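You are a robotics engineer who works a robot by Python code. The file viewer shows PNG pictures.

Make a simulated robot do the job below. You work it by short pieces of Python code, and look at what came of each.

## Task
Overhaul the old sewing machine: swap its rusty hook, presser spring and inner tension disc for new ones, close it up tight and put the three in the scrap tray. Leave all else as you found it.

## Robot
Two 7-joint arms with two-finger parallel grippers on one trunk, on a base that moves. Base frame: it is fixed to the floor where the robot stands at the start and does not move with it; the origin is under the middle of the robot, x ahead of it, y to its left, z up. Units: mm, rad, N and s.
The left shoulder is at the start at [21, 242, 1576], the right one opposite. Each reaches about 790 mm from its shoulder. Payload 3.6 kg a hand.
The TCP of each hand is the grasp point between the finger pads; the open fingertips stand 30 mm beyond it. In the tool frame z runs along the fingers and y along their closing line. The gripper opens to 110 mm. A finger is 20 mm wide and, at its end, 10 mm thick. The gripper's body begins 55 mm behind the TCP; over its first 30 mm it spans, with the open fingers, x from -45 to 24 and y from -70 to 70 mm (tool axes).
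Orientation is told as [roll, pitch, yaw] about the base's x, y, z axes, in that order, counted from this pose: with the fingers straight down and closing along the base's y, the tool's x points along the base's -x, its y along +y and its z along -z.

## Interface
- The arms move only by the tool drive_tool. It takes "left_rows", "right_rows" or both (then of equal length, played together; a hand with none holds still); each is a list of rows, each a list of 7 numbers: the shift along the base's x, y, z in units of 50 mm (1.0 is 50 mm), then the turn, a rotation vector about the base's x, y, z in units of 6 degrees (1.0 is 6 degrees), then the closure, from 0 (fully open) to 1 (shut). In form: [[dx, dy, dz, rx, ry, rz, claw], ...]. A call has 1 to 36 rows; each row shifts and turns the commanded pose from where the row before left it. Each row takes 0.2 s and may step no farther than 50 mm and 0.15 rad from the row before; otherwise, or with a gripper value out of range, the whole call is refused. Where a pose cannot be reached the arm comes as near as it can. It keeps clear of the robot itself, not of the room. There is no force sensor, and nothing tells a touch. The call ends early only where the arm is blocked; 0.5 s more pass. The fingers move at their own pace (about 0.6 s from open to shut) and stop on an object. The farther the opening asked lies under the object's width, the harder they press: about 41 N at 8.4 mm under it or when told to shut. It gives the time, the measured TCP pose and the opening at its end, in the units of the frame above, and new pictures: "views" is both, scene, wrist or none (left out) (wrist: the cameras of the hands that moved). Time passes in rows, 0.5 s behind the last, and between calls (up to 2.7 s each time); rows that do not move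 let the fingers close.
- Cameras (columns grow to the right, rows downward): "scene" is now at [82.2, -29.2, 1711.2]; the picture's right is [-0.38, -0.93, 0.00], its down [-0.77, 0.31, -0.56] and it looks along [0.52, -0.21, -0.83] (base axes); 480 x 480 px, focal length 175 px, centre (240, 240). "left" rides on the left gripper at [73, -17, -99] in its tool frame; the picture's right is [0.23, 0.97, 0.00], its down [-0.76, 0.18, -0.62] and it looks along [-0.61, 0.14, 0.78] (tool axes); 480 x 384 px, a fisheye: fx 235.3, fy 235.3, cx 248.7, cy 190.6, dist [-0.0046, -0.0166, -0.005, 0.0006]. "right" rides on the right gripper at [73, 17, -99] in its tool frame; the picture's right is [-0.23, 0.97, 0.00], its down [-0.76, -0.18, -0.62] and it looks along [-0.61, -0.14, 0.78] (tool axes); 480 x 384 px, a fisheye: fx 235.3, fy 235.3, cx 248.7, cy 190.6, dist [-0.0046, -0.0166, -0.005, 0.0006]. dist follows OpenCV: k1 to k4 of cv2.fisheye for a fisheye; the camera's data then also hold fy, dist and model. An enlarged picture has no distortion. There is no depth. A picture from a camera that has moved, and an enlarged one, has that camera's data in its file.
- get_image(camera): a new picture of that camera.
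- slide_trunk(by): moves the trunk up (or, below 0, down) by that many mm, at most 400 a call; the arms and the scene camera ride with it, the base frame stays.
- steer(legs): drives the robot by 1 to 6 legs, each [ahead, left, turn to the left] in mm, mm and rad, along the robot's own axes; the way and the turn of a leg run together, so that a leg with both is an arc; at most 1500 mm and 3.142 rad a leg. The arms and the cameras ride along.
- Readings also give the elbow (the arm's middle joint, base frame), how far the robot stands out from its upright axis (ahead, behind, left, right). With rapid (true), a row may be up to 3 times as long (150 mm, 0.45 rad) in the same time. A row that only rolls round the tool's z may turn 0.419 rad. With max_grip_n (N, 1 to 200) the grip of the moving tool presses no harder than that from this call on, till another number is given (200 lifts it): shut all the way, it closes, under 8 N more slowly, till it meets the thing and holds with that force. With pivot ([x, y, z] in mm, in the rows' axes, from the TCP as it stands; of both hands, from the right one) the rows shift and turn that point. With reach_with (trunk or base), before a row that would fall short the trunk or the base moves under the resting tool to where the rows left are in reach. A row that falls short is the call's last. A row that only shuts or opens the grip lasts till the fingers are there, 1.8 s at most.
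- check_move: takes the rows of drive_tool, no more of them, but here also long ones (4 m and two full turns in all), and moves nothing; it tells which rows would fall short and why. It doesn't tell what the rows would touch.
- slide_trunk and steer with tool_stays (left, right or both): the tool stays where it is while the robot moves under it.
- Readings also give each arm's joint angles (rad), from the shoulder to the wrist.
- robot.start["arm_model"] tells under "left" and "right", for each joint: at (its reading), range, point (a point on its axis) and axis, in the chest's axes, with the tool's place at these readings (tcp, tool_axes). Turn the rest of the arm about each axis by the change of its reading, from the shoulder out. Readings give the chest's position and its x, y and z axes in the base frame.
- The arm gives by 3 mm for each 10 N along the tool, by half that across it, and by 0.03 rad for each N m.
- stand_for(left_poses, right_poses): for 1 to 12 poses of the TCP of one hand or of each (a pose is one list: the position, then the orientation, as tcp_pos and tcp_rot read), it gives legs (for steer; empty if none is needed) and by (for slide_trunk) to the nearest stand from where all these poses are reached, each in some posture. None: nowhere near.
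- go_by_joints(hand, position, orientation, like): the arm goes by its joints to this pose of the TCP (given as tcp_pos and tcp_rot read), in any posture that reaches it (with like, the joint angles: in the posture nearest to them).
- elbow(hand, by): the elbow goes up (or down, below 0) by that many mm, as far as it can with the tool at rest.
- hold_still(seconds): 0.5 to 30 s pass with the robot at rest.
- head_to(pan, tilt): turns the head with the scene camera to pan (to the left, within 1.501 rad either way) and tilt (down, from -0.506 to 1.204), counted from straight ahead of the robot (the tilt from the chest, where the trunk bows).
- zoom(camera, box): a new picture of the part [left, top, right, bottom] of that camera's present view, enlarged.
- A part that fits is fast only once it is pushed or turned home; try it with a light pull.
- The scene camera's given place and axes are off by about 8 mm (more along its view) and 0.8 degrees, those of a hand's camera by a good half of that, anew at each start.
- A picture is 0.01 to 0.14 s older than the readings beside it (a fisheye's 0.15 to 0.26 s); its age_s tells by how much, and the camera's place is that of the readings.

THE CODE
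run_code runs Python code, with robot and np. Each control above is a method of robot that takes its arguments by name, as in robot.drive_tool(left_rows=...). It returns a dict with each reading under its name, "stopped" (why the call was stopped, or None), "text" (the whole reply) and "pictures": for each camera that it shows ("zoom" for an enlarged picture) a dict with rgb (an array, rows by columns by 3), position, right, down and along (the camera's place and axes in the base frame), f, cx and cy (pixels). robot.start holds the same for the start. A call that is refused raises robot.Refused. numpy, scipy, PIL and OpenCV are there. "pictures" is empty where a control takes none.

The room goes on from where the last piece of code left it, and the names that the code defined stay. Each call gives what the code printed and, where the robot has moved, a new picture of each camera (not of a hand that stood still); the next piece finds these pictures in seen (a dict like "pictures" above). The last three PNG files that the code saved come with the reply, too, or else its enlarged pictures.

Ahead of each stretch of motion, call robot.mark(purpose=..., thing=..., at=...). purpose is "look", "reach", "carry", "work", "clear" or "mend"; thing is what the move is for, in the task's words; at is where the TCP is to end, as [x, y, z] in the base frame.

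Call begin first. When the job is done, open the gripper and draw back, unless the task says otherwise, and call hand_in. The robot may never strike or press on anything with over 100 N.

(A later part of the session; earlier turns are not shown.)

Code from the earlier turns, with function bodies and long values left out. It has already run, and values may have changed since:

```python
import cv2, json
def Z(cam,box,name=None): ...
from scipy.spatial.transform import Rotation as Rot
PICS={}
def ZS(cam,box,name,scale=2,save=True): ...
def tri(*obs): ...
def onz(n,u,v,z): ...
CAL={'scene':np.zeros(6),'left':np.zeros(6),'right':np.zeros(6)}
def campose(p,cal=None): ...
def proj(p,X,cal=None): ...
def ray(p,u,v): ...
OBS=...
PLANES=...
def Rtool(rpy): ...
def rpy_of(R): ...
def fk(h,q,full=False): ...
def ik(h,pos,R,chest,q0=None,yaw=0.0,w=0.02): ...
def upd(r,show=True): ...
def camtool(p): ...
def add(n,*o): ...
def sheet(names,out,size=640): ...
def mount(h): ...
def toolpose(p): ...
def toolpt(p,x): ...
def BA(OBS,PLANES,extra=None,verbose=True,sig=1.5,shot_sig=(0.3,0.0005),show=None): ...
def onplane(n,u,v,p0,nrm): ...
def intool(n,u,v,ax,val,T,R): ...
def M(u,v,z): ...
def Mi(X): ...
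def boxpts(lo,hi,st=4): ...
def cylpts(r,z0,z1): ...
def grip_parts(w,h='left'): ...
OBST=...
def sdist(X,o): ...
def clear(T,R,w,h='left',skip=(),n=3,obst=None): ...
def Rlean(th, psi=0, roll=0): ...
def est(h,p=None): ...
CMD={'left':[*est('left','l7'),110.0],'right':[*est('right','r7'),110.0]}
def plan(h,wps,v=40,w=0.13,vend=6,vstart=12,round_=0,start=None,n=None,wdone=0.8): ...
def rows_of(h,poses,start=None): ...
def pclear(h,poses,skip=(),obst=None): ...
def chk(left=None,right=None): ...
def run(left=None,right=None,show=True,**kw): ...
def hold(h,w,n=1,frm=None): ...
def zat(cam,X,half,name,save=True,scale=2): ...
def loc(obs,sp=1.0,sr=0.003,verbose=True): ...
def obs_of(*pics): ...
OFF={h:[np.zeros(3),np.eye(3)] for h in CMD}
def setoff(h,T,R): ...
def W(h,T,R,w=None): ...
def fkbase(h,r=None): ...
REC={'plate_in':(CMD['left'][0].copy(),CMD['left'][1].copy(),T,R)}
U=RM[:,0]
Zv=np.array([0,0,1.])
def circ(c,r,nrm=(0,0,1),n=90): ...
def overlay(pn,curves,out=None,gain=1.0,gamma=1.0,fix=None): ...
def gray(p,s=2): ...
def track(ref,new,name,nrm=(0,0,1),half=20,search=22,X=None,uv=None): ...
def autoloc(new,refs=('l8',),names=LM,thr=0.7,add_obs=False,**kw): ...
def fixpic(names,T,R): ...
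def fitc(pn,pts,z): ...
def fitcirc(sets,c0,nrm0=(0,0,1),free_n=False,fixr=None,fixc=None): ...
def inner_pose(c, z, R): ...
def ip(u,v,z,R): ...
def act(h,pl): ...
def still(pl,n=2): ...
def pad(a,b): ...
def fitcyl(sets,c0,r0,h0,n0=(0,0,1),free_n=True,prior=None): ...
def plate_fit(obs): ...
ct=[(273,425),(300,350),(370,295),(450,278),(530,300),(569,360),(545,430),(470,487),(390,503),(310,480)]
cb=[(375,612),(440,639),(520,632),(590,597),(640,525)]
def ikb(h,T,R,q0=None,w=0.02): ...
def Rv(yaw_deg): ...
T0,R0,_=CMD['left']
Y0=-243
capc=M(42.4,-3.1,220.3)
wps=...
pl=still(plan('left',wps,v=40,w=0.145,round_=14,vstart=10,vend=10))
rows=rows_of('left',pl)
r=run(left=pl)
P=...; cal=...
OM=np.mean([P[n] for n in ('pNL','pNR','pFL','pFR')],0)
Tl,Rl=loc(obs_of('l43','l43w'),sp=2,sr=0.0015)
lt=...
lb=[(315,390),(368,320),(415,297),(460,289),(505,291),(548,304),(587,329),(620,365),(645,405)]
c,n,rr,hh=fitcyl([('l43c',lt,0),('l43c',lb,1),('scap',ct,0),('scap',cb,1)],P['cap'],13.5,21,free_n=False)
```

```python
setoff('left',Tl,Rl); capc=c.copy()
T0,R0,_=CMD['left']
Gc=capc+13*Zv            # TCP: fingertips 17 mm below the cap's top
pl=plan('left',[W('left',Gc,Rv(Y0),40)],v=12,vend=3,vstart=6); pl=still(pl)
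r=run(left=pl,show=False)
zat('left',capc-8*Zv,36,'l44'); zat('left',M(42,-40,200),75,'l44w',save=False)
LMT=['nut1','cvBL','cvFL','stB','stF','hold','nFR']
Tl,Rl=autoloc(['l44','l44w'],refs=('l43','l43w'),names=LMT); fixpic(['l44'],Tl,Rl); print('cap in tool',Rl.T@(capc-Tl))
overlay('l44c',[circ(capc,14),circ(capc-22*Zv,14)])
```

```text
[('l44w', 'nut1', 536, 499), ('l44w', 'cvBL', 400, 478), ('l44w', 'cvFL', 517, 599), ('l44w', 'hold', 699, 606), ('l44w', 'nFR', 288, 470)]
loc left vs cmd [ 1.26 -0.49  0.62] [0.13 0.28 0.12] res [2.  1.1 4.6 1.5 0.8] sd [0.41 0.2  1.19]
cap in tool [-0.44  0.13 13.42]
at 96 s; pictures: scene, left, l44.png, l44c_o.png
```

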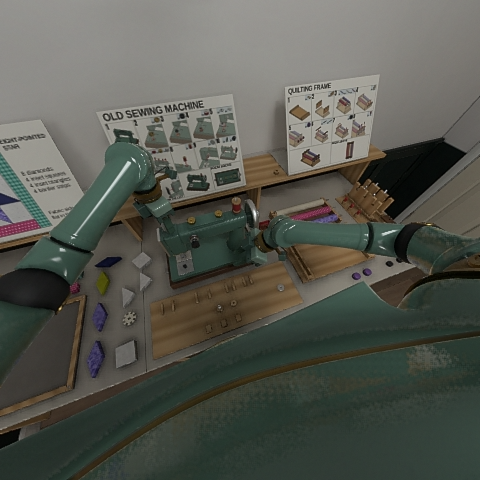

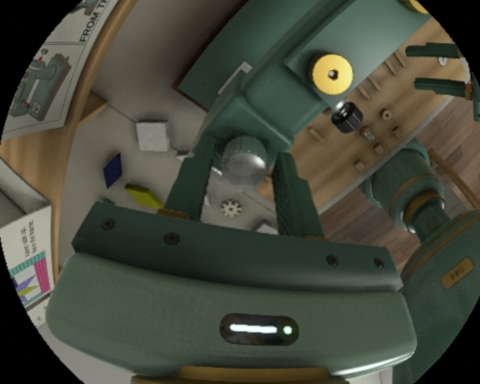

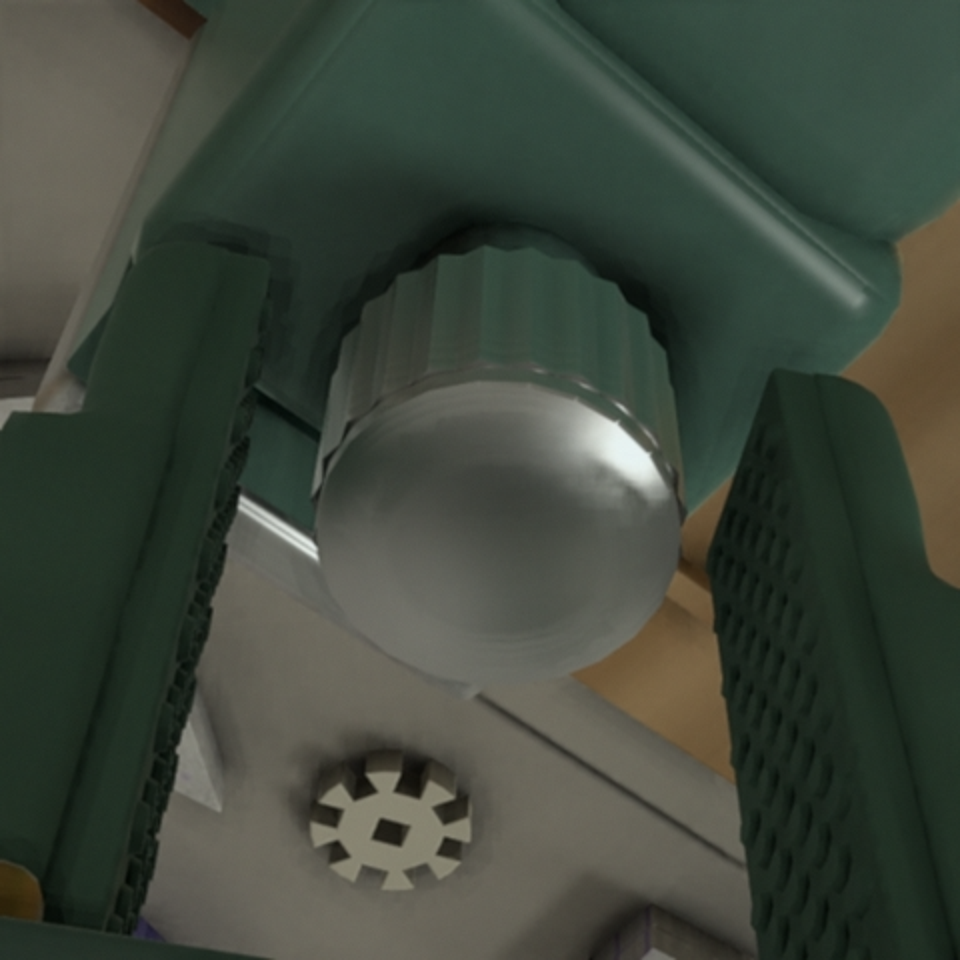

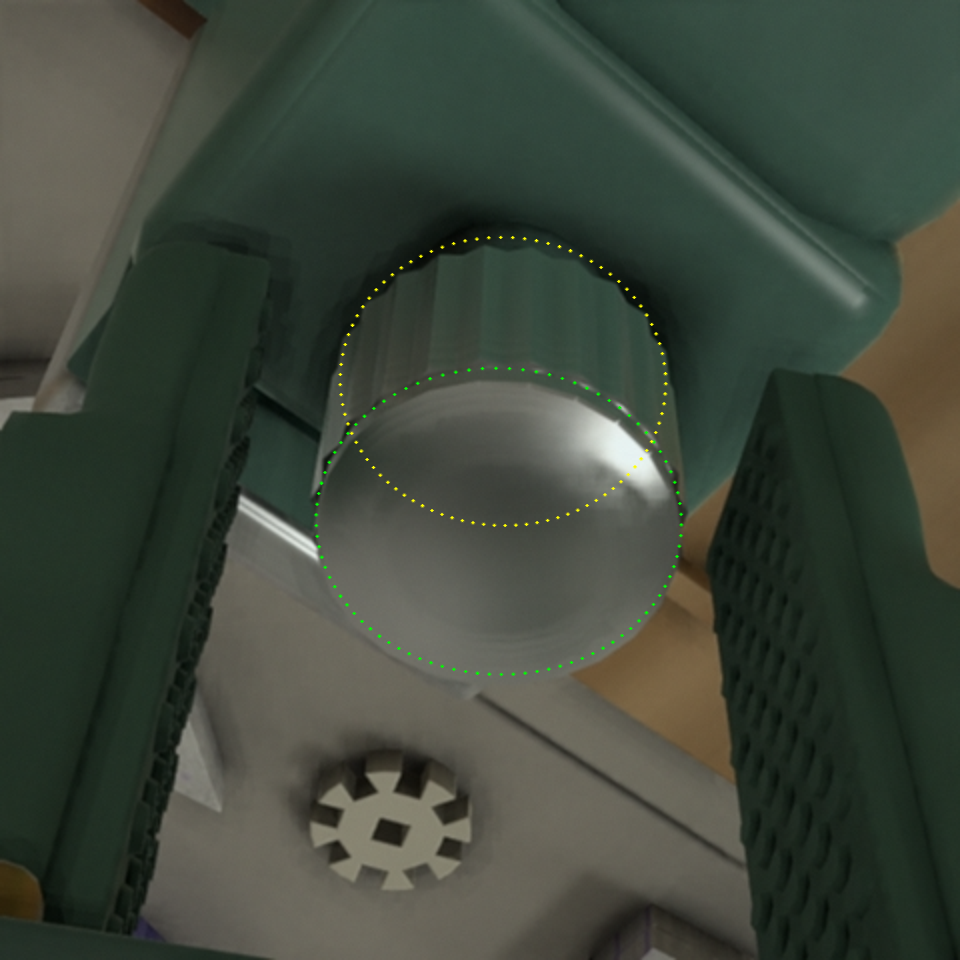

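```python
lt=[(315,530),(340,455),(410,397),(495,380),(580,397),(650,455),(682,535),(660,615),(590,670),(500,686),(410,668),(340,605)]
lb=[(345,340),(400,275),(440,256),(485,246),(530,248),(575,260),(615,283),(660,340)]
c,n,rr,hh=fitcyl([('l44c',lt,0),('l44c',lb,1)],capc,14,22,free_n=False,prior=lambda x:[(x[6]-13.98)*30,(x[7]-22.1)*5])
ct_=Rl.T@(c-Tl); print('cap in tool',ct_)
T0,R0,_=CMD['left']; T1=T0+R0@np.array([np.clip(ct_[0],-1.2,1.2),ct_[1],0])
robot.mark(purpose='work',thing='presser spring cap',at=T1.tolist())
r=run(left=[(T1,R0,36),(T1,R0,0)])
ZS('left',PICS['l44']['box'],'l45'); zat('scene',capc-10*Zv,40,'s45')
```

```text
top [ 42.49  -2.94 222.4 ] bottom [ 42.49  -2.94 200.15] axis [0.0, 0.0, 1.0] r 13.97 h 22.25 rms 1.72
cap in tool [-0.24  0.14 11.38]
left t 96.3 err [ 1.99 -0.73  0.67] rot [0.16 0.33 0.11] w 27.7 q [ 1.07  0.14 -0.93  1.31  1.77 -2.4  -2.51] elb [ 599.7  152.3 1171.8]
at 96 s; pictures: scene, left, l45.png, s45.png
```

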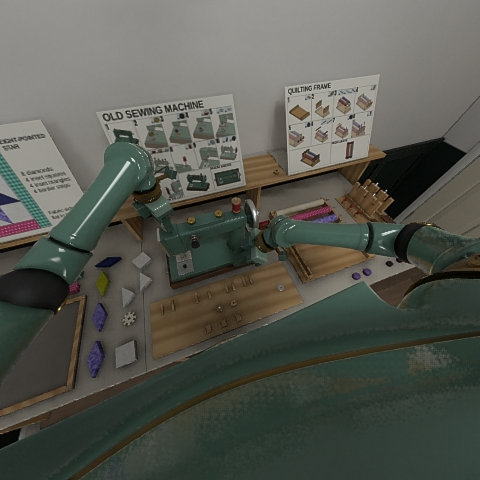

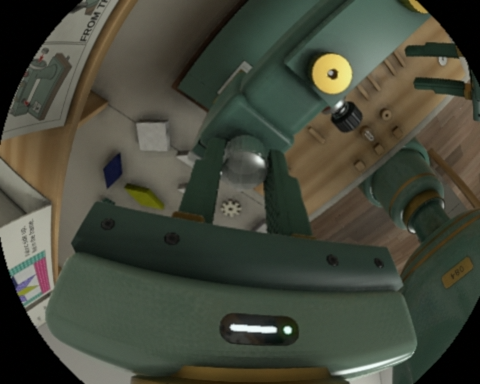

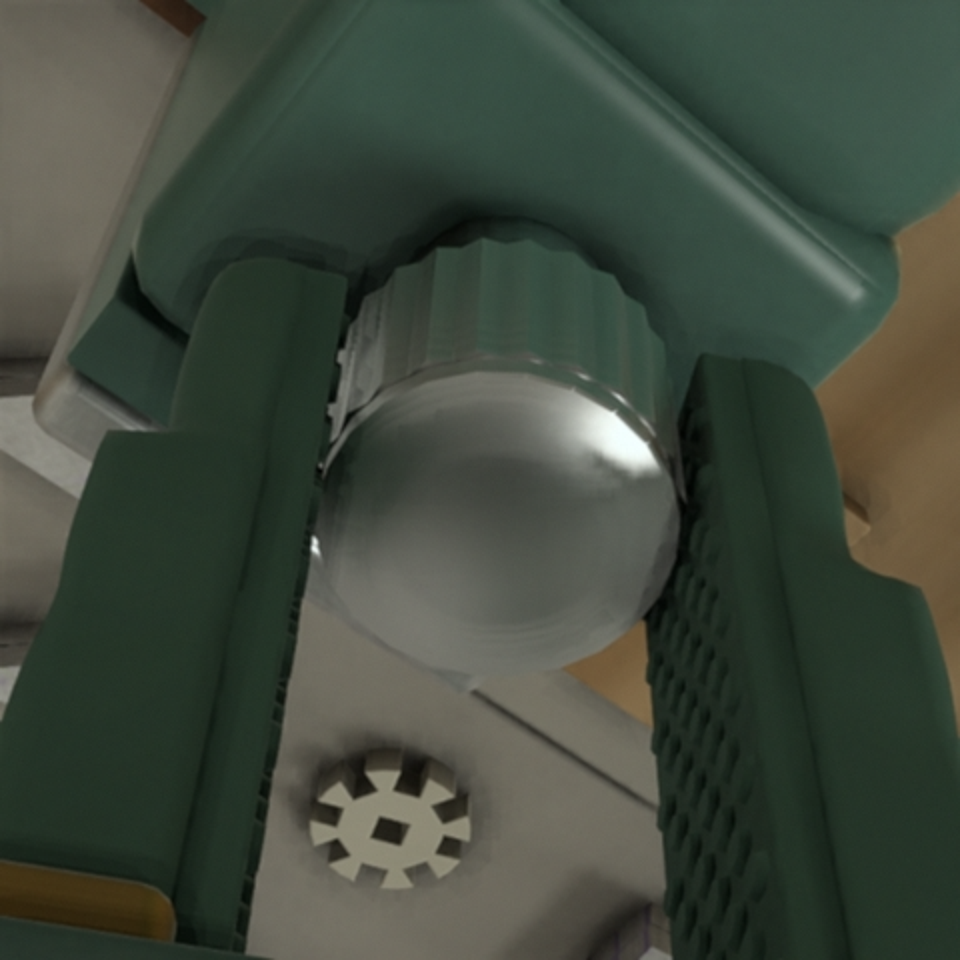

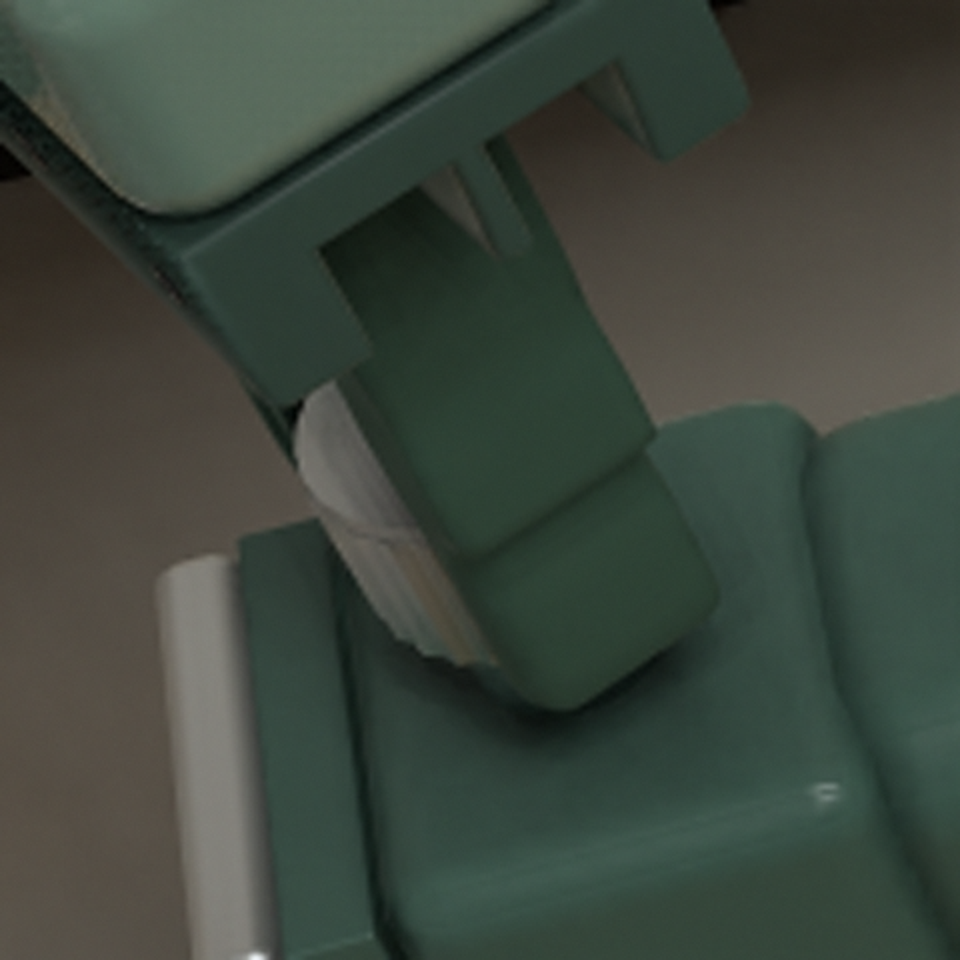

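```python
REC['cap_grip']=(CMD['left'][0].copy(),CMD['left'][1].copy())
def roll(h,ang,start=None,step=0.40,ease=True):
    """pure roll about the tool's z by ang (rad, + = clockwise as the hand looks)"""
    T,R,w=start or CMD[h]; a=abs(ang)
    if ease and a>1.2:
        n=int(np.ceil((a-0.8)/step)); st=[0.15,0.28]+[(a-0.8)/n]*n+[0.25,0.12]
    else:
        n=int(np.ceil(a/min(step,0.2))); st=[a/n]*n
    return [(T,R@Rot.from_euler('z',np.sign(ang)*x).as_matrix(),w) for x in np.cumsum(st)]
T0,R0,_=CMD['left']
pl=[(T0+1.5*Zv,R0,0)]; pl+=roll('left',-5.25,start=pl[-1]); pl=still(pl)
print(chk(left=pl))
r=run(left=pl); print([l for l in r['text'].split('\n') if 'allow' in l])
ZS('left',PICS['l44']['box'],'l46'); zat('scene',capc-10*Zv,40,'s46'); zat('left',M(42,-40,200),75,'l46w')
```

```text
every row is in reach
left t 100.2 err [ 2.19 -0.53  0.97] rot [0.25 0.09 0.12] w 27.3 q [ 1.4   0.27 -1.49  1.32  1.95 -1.87  2.6 ] elb [ 631.4  184.7 1258.9]
["left joints allow a turn about the tool's z of: [5.76, -0.524]"]
at 100 s; pictures: scene, left, l46.png, s46.png, l46w.png
```

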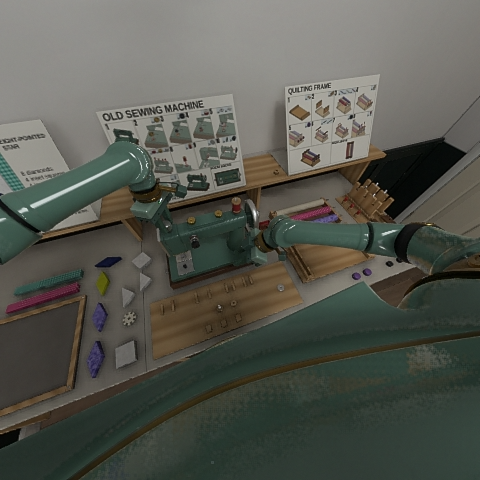

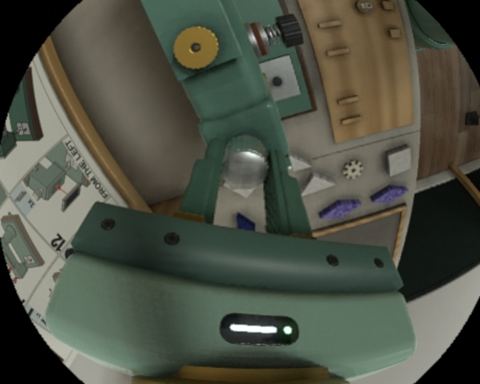

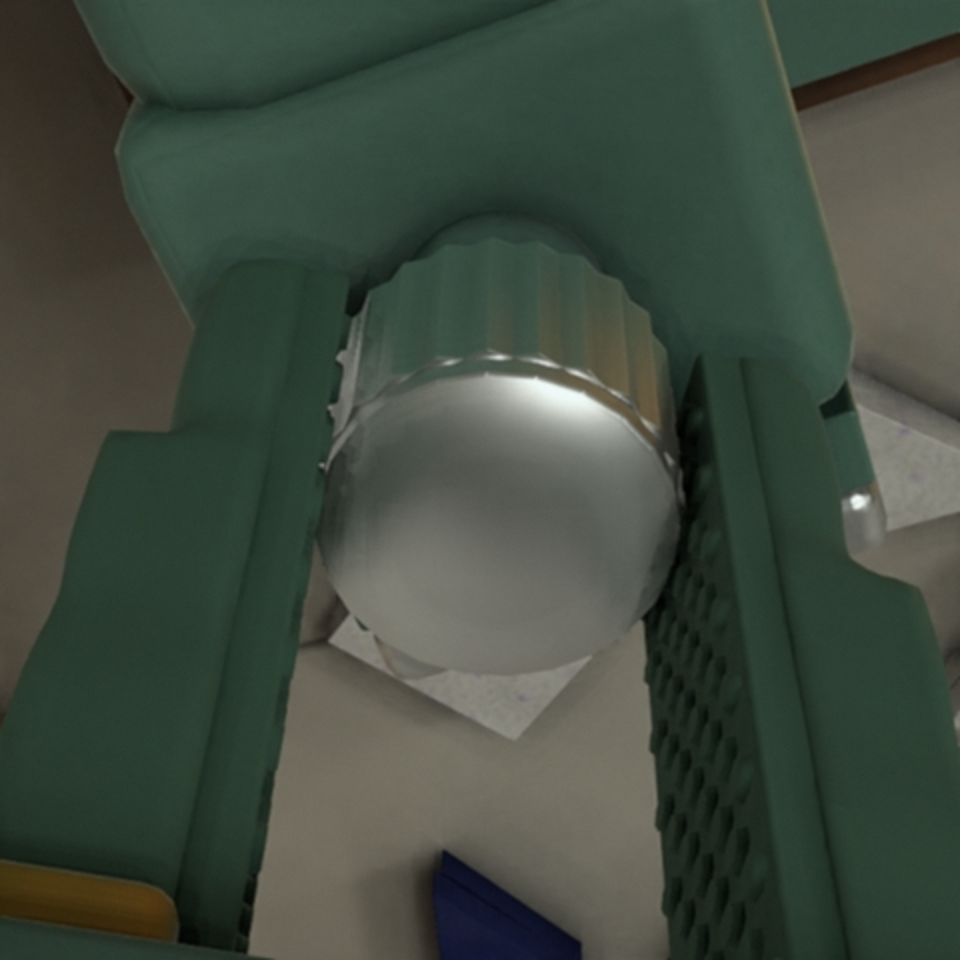

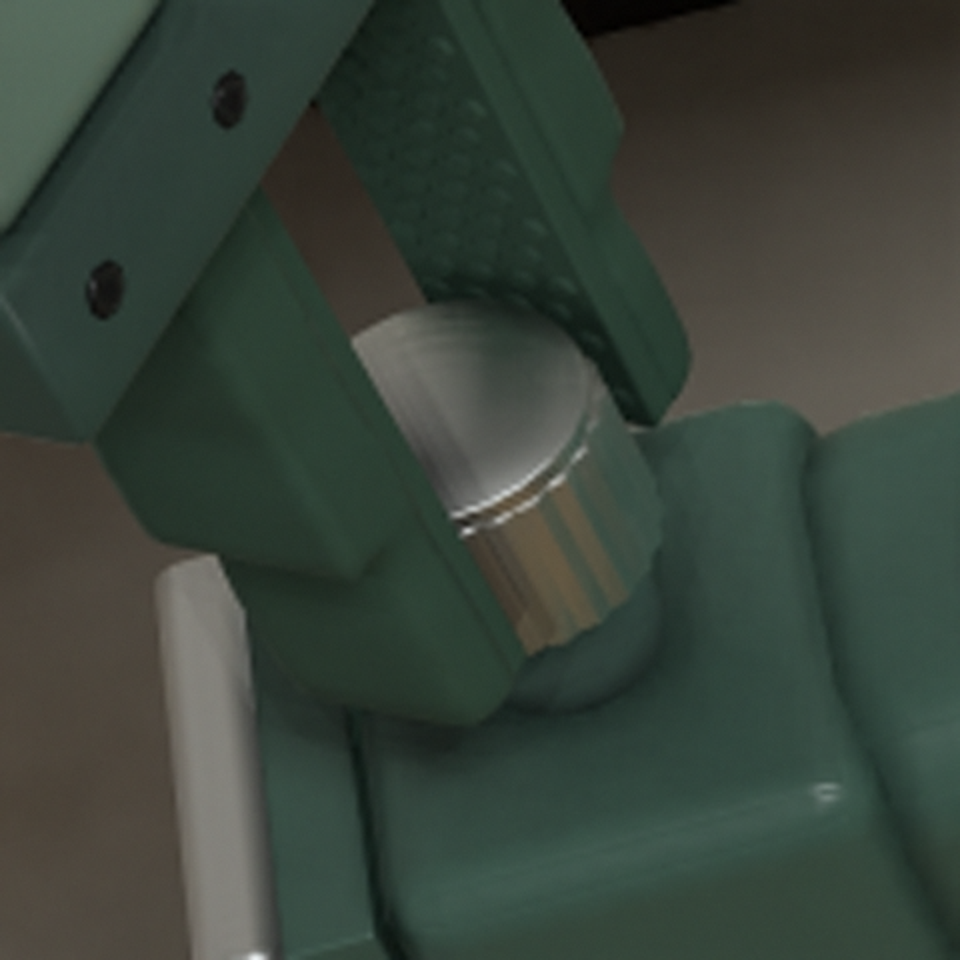

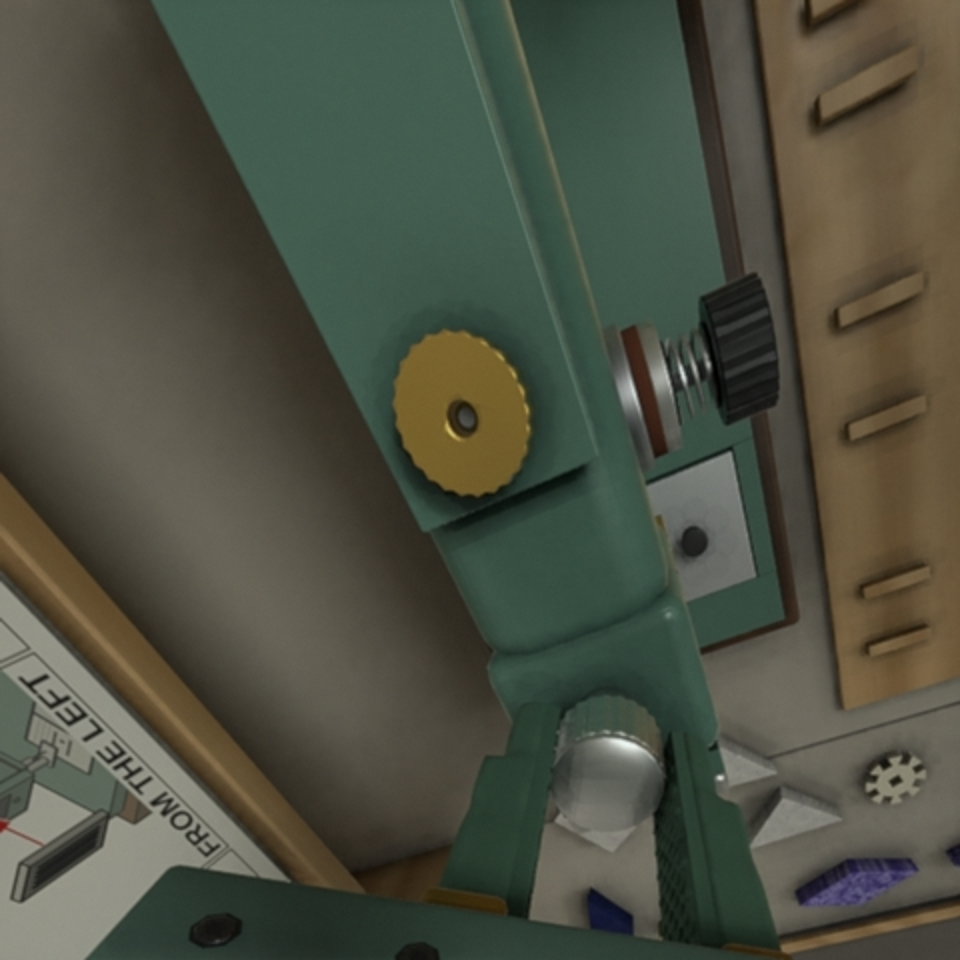

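```python
c0=M(42.4,-2.8,220.3)
cur=[(352,342),(400,313),(470,298),(540,312),(585,350),(590,400),(560,460),(510,500),(455,517)]
# the scene camera moved a little with the chest: re-anchor on the head's highlight corner
print(PICS['scap']['position'],PICS['s46']['position'],PICS['s45']['position'])
d=track('scap','s45','stB'); print(d,proj('s45',P['stB']))
x,e=fitcirc([('s46',cur,0,13.94)],c0,fixc=lambda c:[(c-c0)@U*30]); print(Mi(x[:3]),e)
x,e=fitcirc([('scap',ct,0,13.94)],c0,fixc=lambda c:[(c-c0)@U*30]); print(Mi(x[:3]),e)
zat('left',M(0,-70,152),36,'l46t'); overlay('l46t',[],gain=1.5,gamma=0.7)
add('nut1',('l46w',461,419)); add('cvBL',('l46w',424,531)); add('cvFL',('l46w',597,456)); add('bFL',('l46w',843,711)); add('rNR',('l46w',734,447)); add('rNL',('l46w',759,577)); add('bedNL',('l46w',786,621))
Tl,Rl=loc(obs_of('l46w'),sp=2,sr=0.0015)
```

```text
[ 395.8 -143.7 1459.9] [ 396.8 -143.6 1459.4] [ 396.4 -143.9 1459.6]
(np.float64(239.40865922905823), np.float64(538.8782049218662), 0.9323533177375793) [241.11 536.19]
[ 42.4   -3.11 220.97] 0.9945619432234823
[ 42.4   -2.69 220.28] 1.197123555476145
loc left vs cmd [ 0.79 -0.66 -1.99] [0.28 0.01 0.12] res [1.2 1.9 0.7 0.8 1.7 1.3 0.5] sd [0.27 0.16 0.91]
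at 100 s; pictures: l46t.png, l46t_o.png
```

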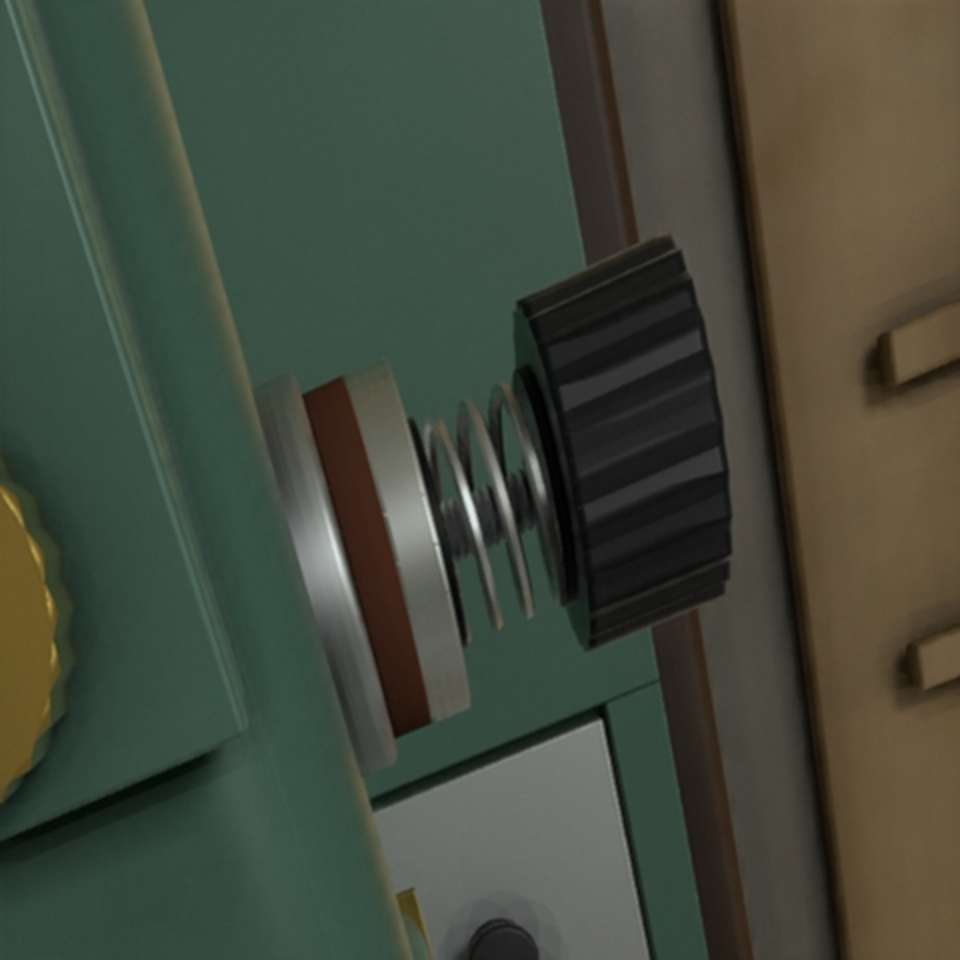

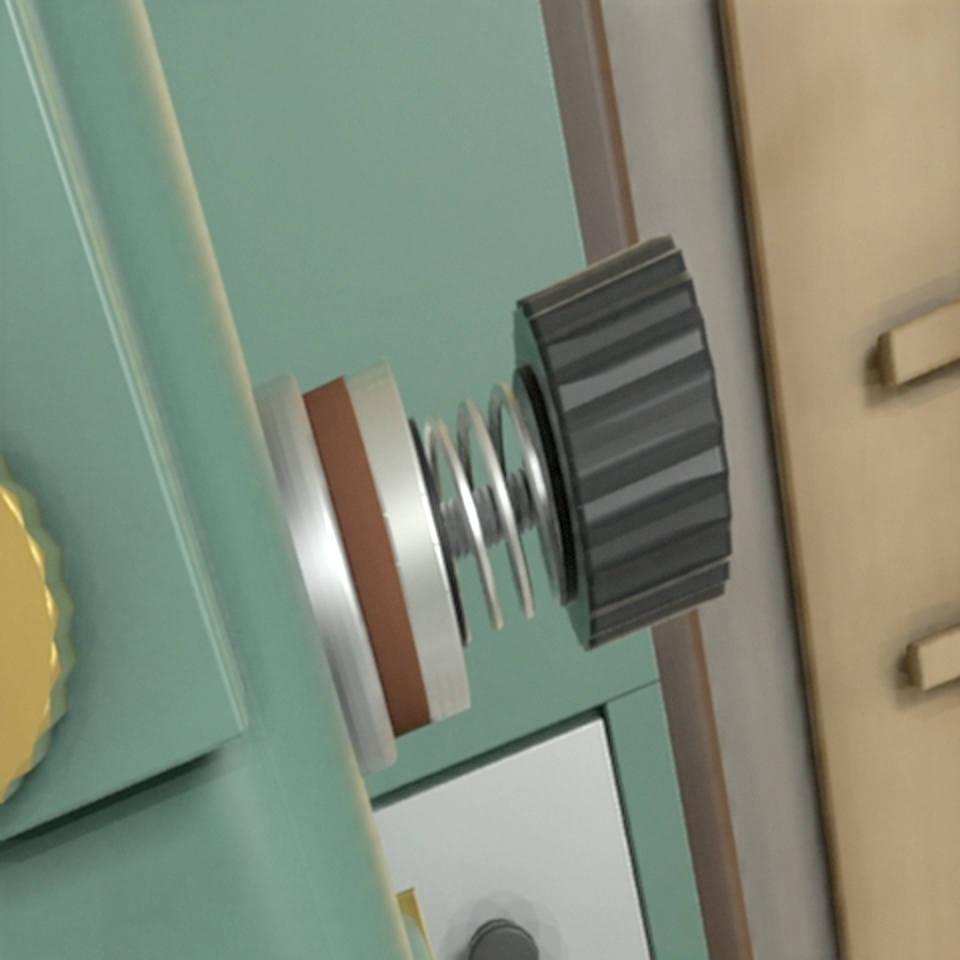

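```python
fixpic(['l46w','l46t'],Tl,Rl)
def capz(pn,ref='s46'):
    # shift of the cap's top rim and of a fixed corner between two head pictures of the same box
    a,b=gray(ref),gray(pn); out=[]
    for (u,v,h) in [(520,490,40),(825,793,30)]:
        u,v,h=u//2,v//2,h//2; t=a[v-h:v+h,u-h:u+h]; w=b[max(0,v-h-40):v+h+40,u-h-40:u+h+40]
        m=cv2.matchTemplate(w,t,cv2.TM_CCOEFF_NORMED); j,i=np.unravel_index(m.argmax(),m.shape); out.append((2*(i-40),2*(j-40),round(float(m.max()),2)))
    return out
T0,R0,_=CMD['left']
r=run(left=still([(T0+1.5*Zv,R0,0),(T0+3*Zv,R0,0)]))
ZS('scene',PICS['s46']['box'],'s47'); print(capz('s47'), proj('s46',c0+Zv)-proj('s46',c0))
```

```text
left t 101.1 err [ 2.19 -0.53 -2.03] rot [0.25 0.09 0.17] w 27.3 q [ 1.4   0.27 -1.49  1.32  1.95 -1.87  2.6 ] elb [ 631.4  184.7 1258.9]
[(np.int64(0), np.int64(0), 0.98), (np.int64(0), np.int64(0), 0.97)] [-3.73 -6.6 ]
at 101 s; pictures: scene, s47.png
```

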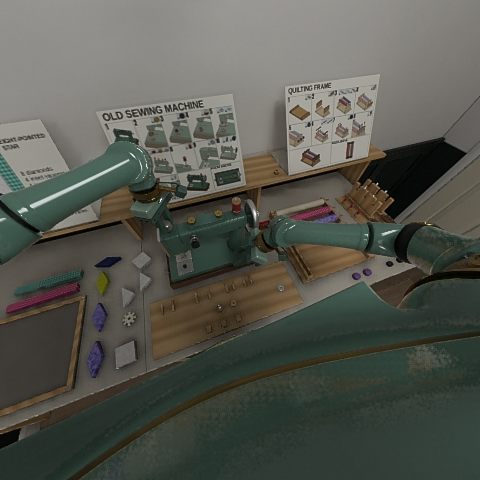

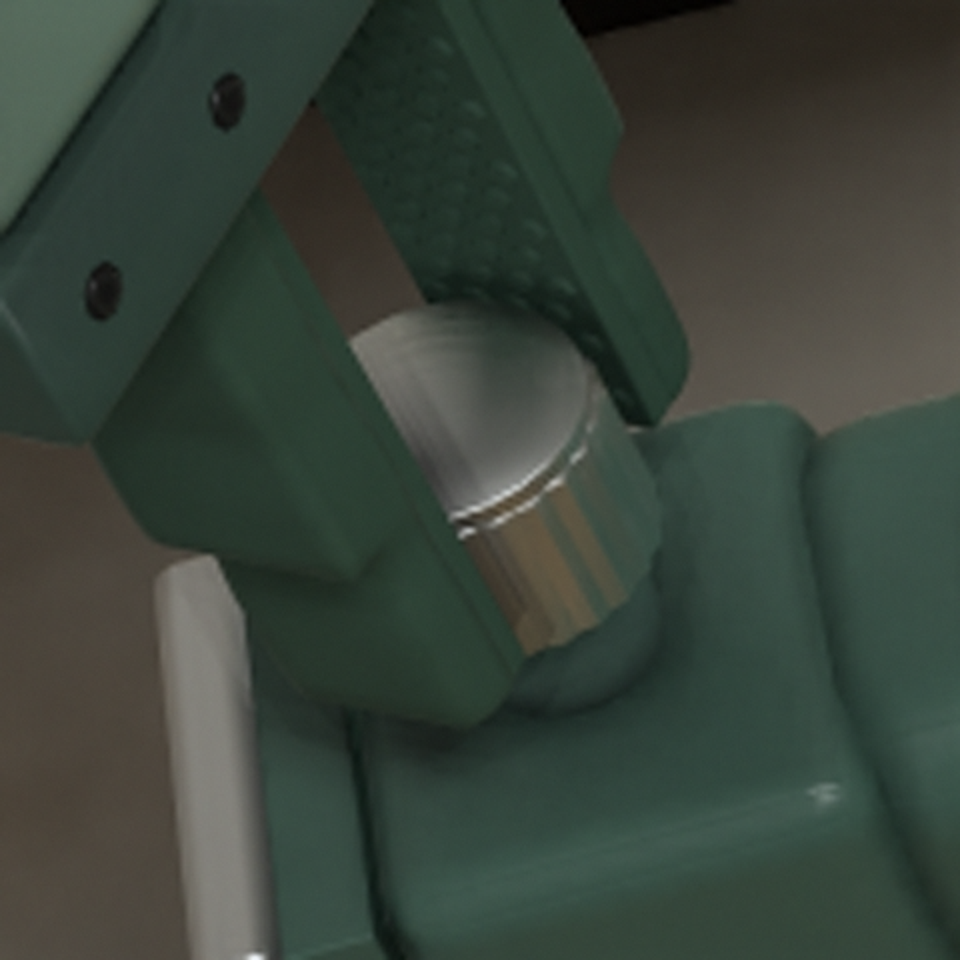

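```python
T0,R0,_=CMD['left']; Tn=T0-3.3*Zv
pl=[(Tn,R0,0),(Tn,R0,37)]; pl+=roll('left',5.3,start=pl[-1],step=0.415); pl+=hold('left',0,1,pl[-1])
run(left=pl)
T0,R0,_=CMD['left']
pl=[(T0+2.5*Zv,R0,0)]; pl+=roll('left',-2.7,start=pl[-1],step=0.415); pl+=[(pl[-1][0]+1.0*Zv,pl[-1][1],0)]; pl+=roll('left',-2.6,start=pl[-1],step=0.415)
pl=[(T0+3.4*Zv,R0,0)]; pl+=roll('left',-5.3,start=pl[-1],step=0.415)
r=run(left=still(pl)); TURN=5.25+5.3
ZS('scene',PICS['s46']['box'],'s48'); print(capz('s48')); ZS('left',PICS['l44']['box'],'l48')
```

```text
left t 105.4 err [ 2.29 -0.63  0.87] rot [-0.16  0.5  -0.07] w 27.6 q [ 1.07  0.14 -0.93  1.31  1.77 -2.39 -2.57] elb [ 600.9  148.7 1176.1]
left t 109.1 err [ 1.49  0.27 -2.93] rot [0.23 0.17 0.29] w 27.6 q [ 1.41  0.27 -1.5   1.32  1.96 -1.87  2.6 ] elb [ 632.7  181.8 1260.2]
[(np.int64(0), np.int64(-12), 0.9), (np.int64(-2), np.int64(0), 0.97)]
at 109 s; pictures: scene, s48.png, l48.png
```

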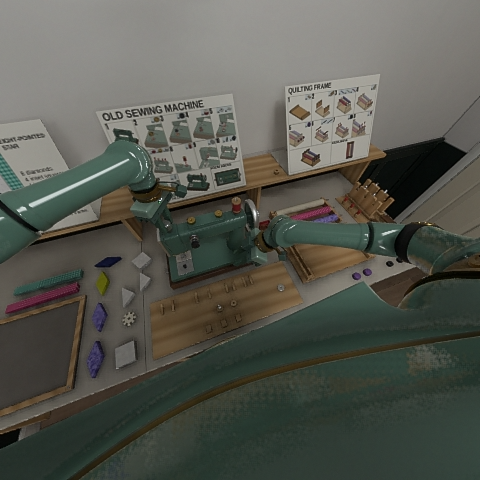

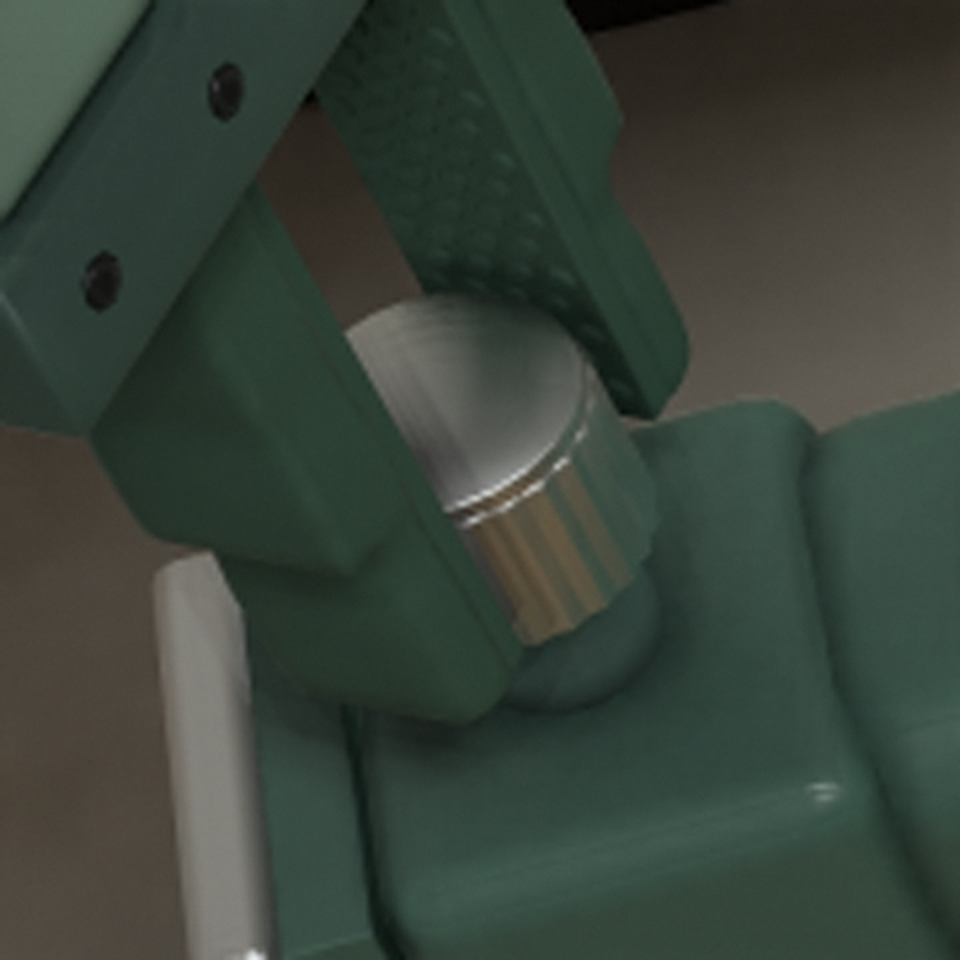

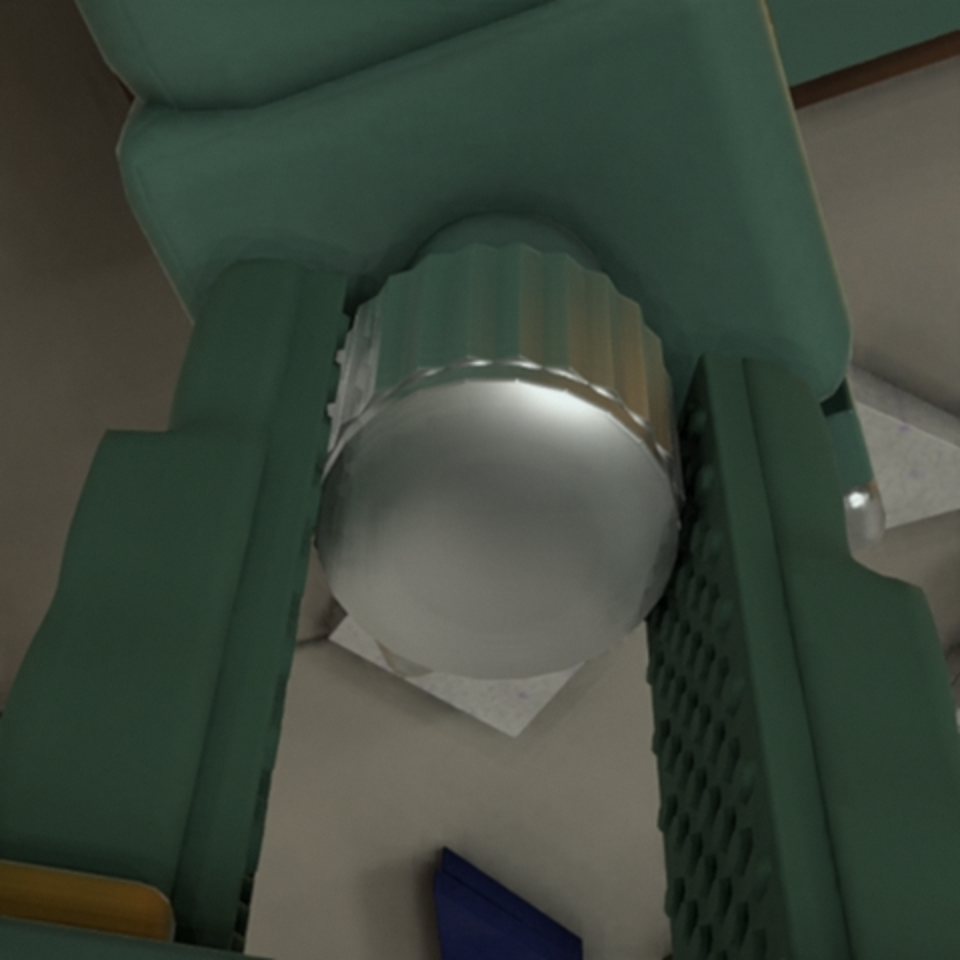

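```python
def shift(ref,pn,u,v,h,s=40):
    a,b=gray(ref),gray(pn); u,v,h=u//2,v//2,h//2; t=a[v-h:v+h,u-h:u+h]; y0,x0=max(0,v-h-s),max(0,u-h-s); w=b[y0:v+h+s,x0:u+h+s]
    m=cv2.matchTemplate(w,t,cv2.TM_CCOEFF_NORMED); j,i=np.unravel_index(m.argmax(),m.shape)
    dy=dx=0
    if 0<j<m.shape[0]-1: dy=0.5*(m[j-1,i]-m[j+1,i])/(m[j-1,i]-2*m[j,i]+m[j+1,i])
    if 0<i<m.shape[1]-1: dx=0.5*(m[j,i-1]-m[j,i+1])/(m[j,i-1]-2*m[j,i]+m[j,i+1])
    return np.array([2*(i+dx+x0-(u-h)),2*(j+dy+y0-(v-h))]),float(m.max())
def rise(pn):
    a,sa=shift('s46',pn,650,385,56); b,sb=shift('s46',pn,790,420,40); g=proj('s46',c0+Zv)-proj('s46',c0)
    return float((a-b)@g/(g@g)),round(sa,2),round(sb,2)
print(rise('s47'),rise('s48'))
prev=rise('s48')[0]
for k in range(3):
    T0,R0,_=CMD['left']; Tn=T0-2.4*Zv
    pl=[(Tn,R0,0),(Tn,R0,37)]; pl+=roll('left',5.3,start=pl[-1],step=0.415); pl+=hold('left',0,1,pl[-1])
    run(left=pl,show=False)
    T0,R0,_=CMD['left']
    pl=[(T0+3.4*Zv,R0,0)]; pl+=roll('left',-5.3,start=pl[-1],step=0.415)
    r=run(left=still(pl)); TURN+=5.3
    ZS('scene',PICS['s46']['box'],'s49'); z=rise('s49'); print('turns',TURN/2/np.pi,'rise',z,'step',z[0]-prev)
    if z[0]-prev>1.9 or z[0]-prev<0.4 or r['stopped']: break
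    prev=z[0]
ZS('left',PICS['l44']['box'],'l49')
```

```text
(-0.1184258298985799, 0.99, 0.99) (0.531280298547327, 0.96, 0.99)
left t 117.9 err [ 1.29 -0.53 -2.33] rot [0.19 0.2  0.12] w 26.9 q [ 1.44  0.27 -1.54  1.32  1.97 -1.82  2.58] elb [ 630.2  183.9 1268.3]
turns 2.5226058480065414 rise (0.9421933176055115, 0.98, 0.99) step 0.41091301905818456
left t 126.1 err [ 1.59  0.17 -0.13] rot [0.44 0.16 0.06] w 27.9 q [ 1.46  0.27 -1.57  1.32  1.99 -1.81  2.58] elb [ 634.8  181.5 1272.6]
turns 3.366127046393587 rise (4.986593421944062, 0.93, 0.99) step 4.044400104338551
at 126 s; pictures: scene, left, s49.png, l49.png
```

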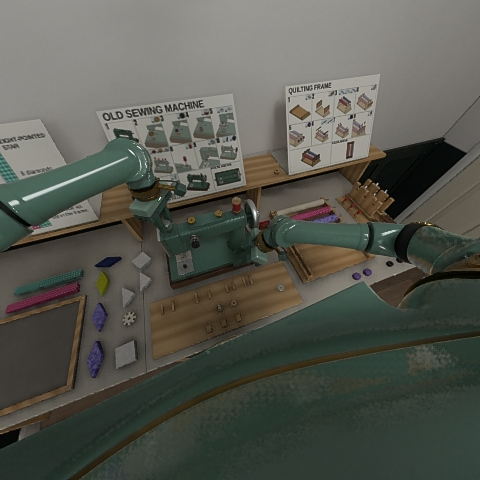

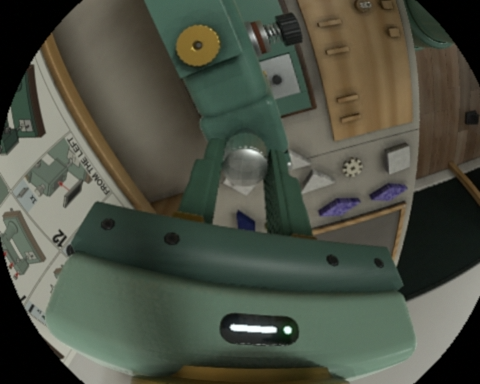

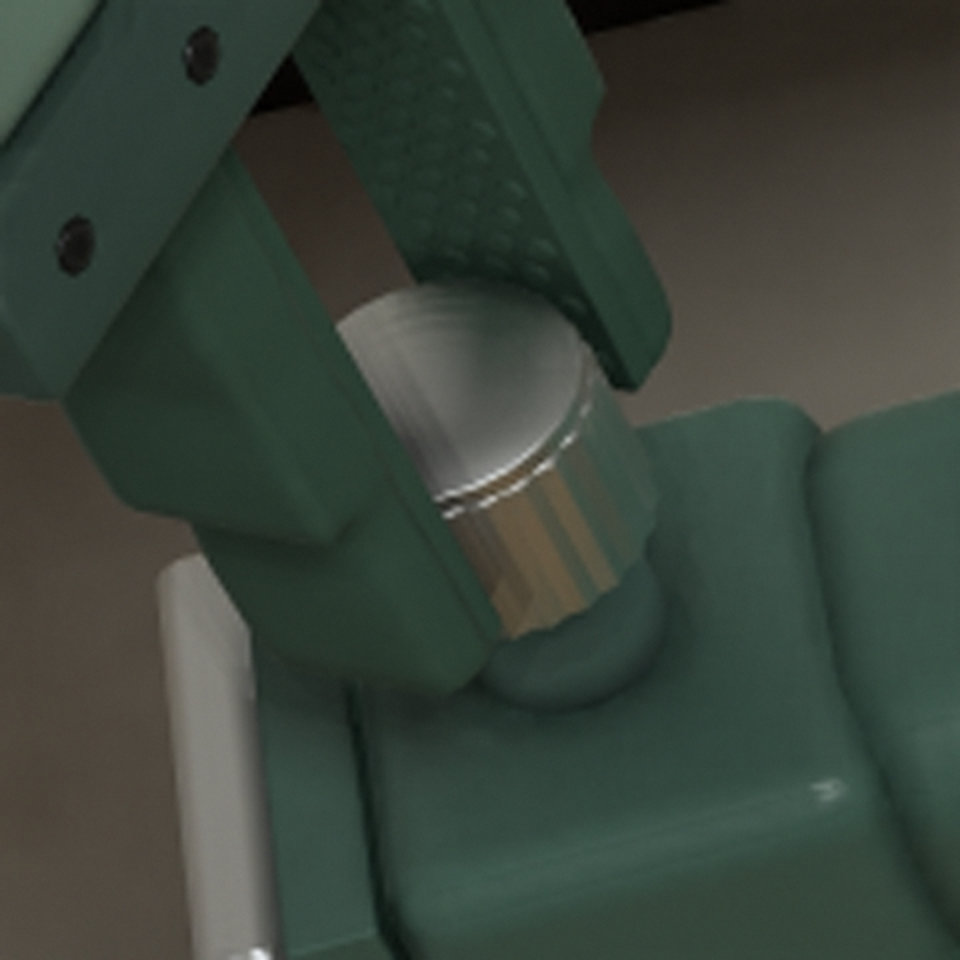

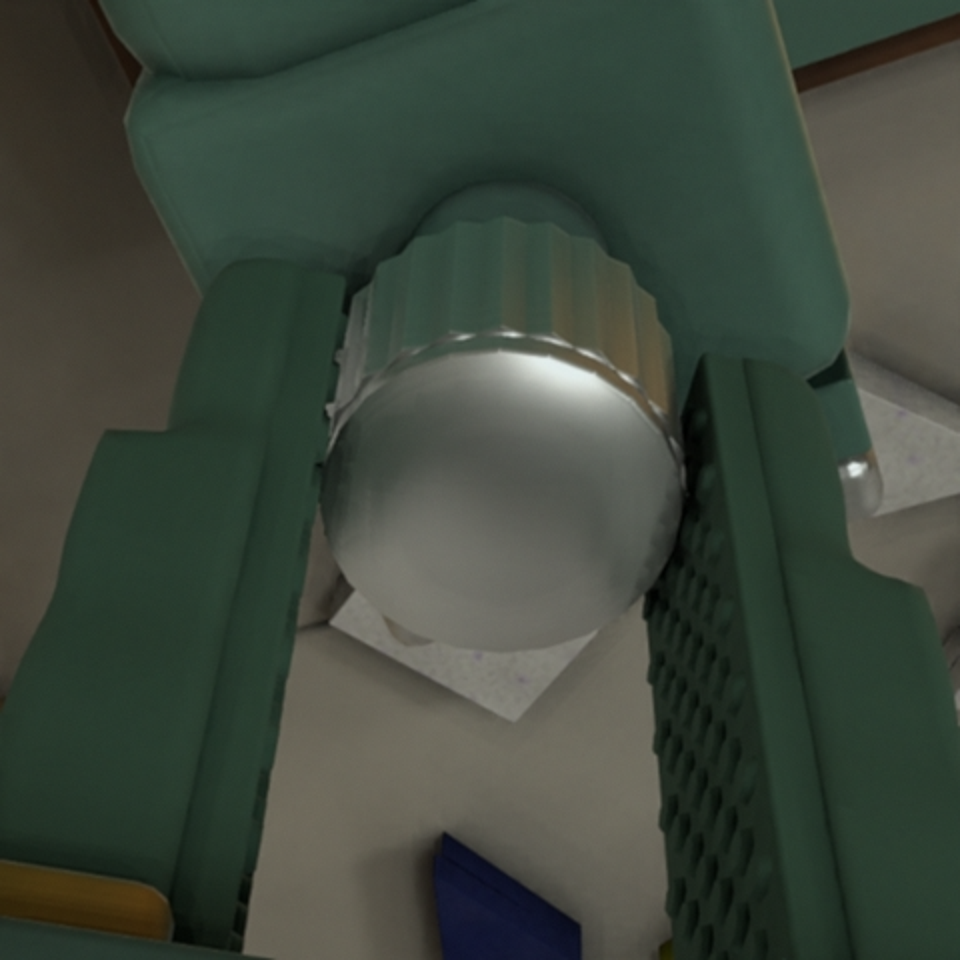

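```python
from PIL import Image
for c in ['scene','left','right']:
    r=robot.get_image(camera=c); p=list(r['pictures'].values())[0]
    im=Image.fromarray(p['rgb']); im=im.resize((im.width*2,im.height*2),Image.LANCZOS); im.save(f'now_{c}.png')
print({k:np.round(Mi(v),1).tolist() for k,v in P.items()})
```

```text
{'disc': [-187.5, -338.1, -51.2], 'bFR': [-77.9, -394.7, -55.9], 'bNL': [-267.7, 163.4, -55.9], 'bFL': [-79.0, 164.3, -55.9], 'hook': [-243.0, 122.9, -41.5], 'blk1': [-239.0, -30.1, -46.1], 'blk2': [-239.1, -85.1, -46.2], 'blk3': [-238.7, -140.2, -46.1], 'hold': [-184.6, -140.5, -43.2], 'sprtop': [-184.5, -85.2, -22.2], 'knob': [0.2, -0.0, 9.8], 'pNL': [-28.8, 30.9, -0.0], 'pNR': [-28.5, -30.9, 0.0], 'pFL': [28.3, 30.8, 0.0], 'pFR': [29.0, -30.7, 0.0], 'nFL': [71.4, 31.2, 0.1], 'nFR': [71.8, -31.0, 0.0], 'bedNR': [-40.5, -290.4, 0.2], 'rail8': [-117.3, -234.5, -46.6], 'rail7': [-117.0, -206.3, -46.7], 'rail6': [-117.3, -159.0, -46.6], 'nut1': [42.5, -80.0, 208.6], 'nut2': [42.5, -169.9, 208.5], 'tnut': [-22.1, -70.0, 152.2], 'cap': [42.8, -3.1, 220.1], 'headFR': [12.2, -30.0, 83.1], 'headFL': [12.5, 20.1, 82.2], 'nhole': [47.2, -0.1, 0.1], 'sR': [-39.3, -32.2, 0.0], 'sL': [-39.5, 31.8, 0.0], 'slotRn': [38.2, -7.6, 0.3], 'slotRf': [63.6, -7.4, 0.1], 'slotLn': [38.5, 7.5, 0.2], 'slotLf': [63.2, 7.5, 0.2], 'spring_hole': [-185.6, -84.6, -42.7], 'rNR': [-29.4, -31.9, 0.1], 'rNL': [-29.7, 31.5, 0.2], 'nNL': [29.5, 30.8, -0.4], 'bob': [-0.4, -0.2, -5.8], 'bedNL': [-39.6, 59.7, 0.4], 'seamL': [-39.7, 31.8, -3.4], 'cvBL': [63.3, -65.3, 196.7], 'cvFL': [22.2, -65.6, 197.2], 'stB': [70.0, 28.7, 181.4], 'stF': [14.9, 28.4, 181.0]}
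at 126 s; pictures: now_scene.png, now_left.png, now_right.png
```

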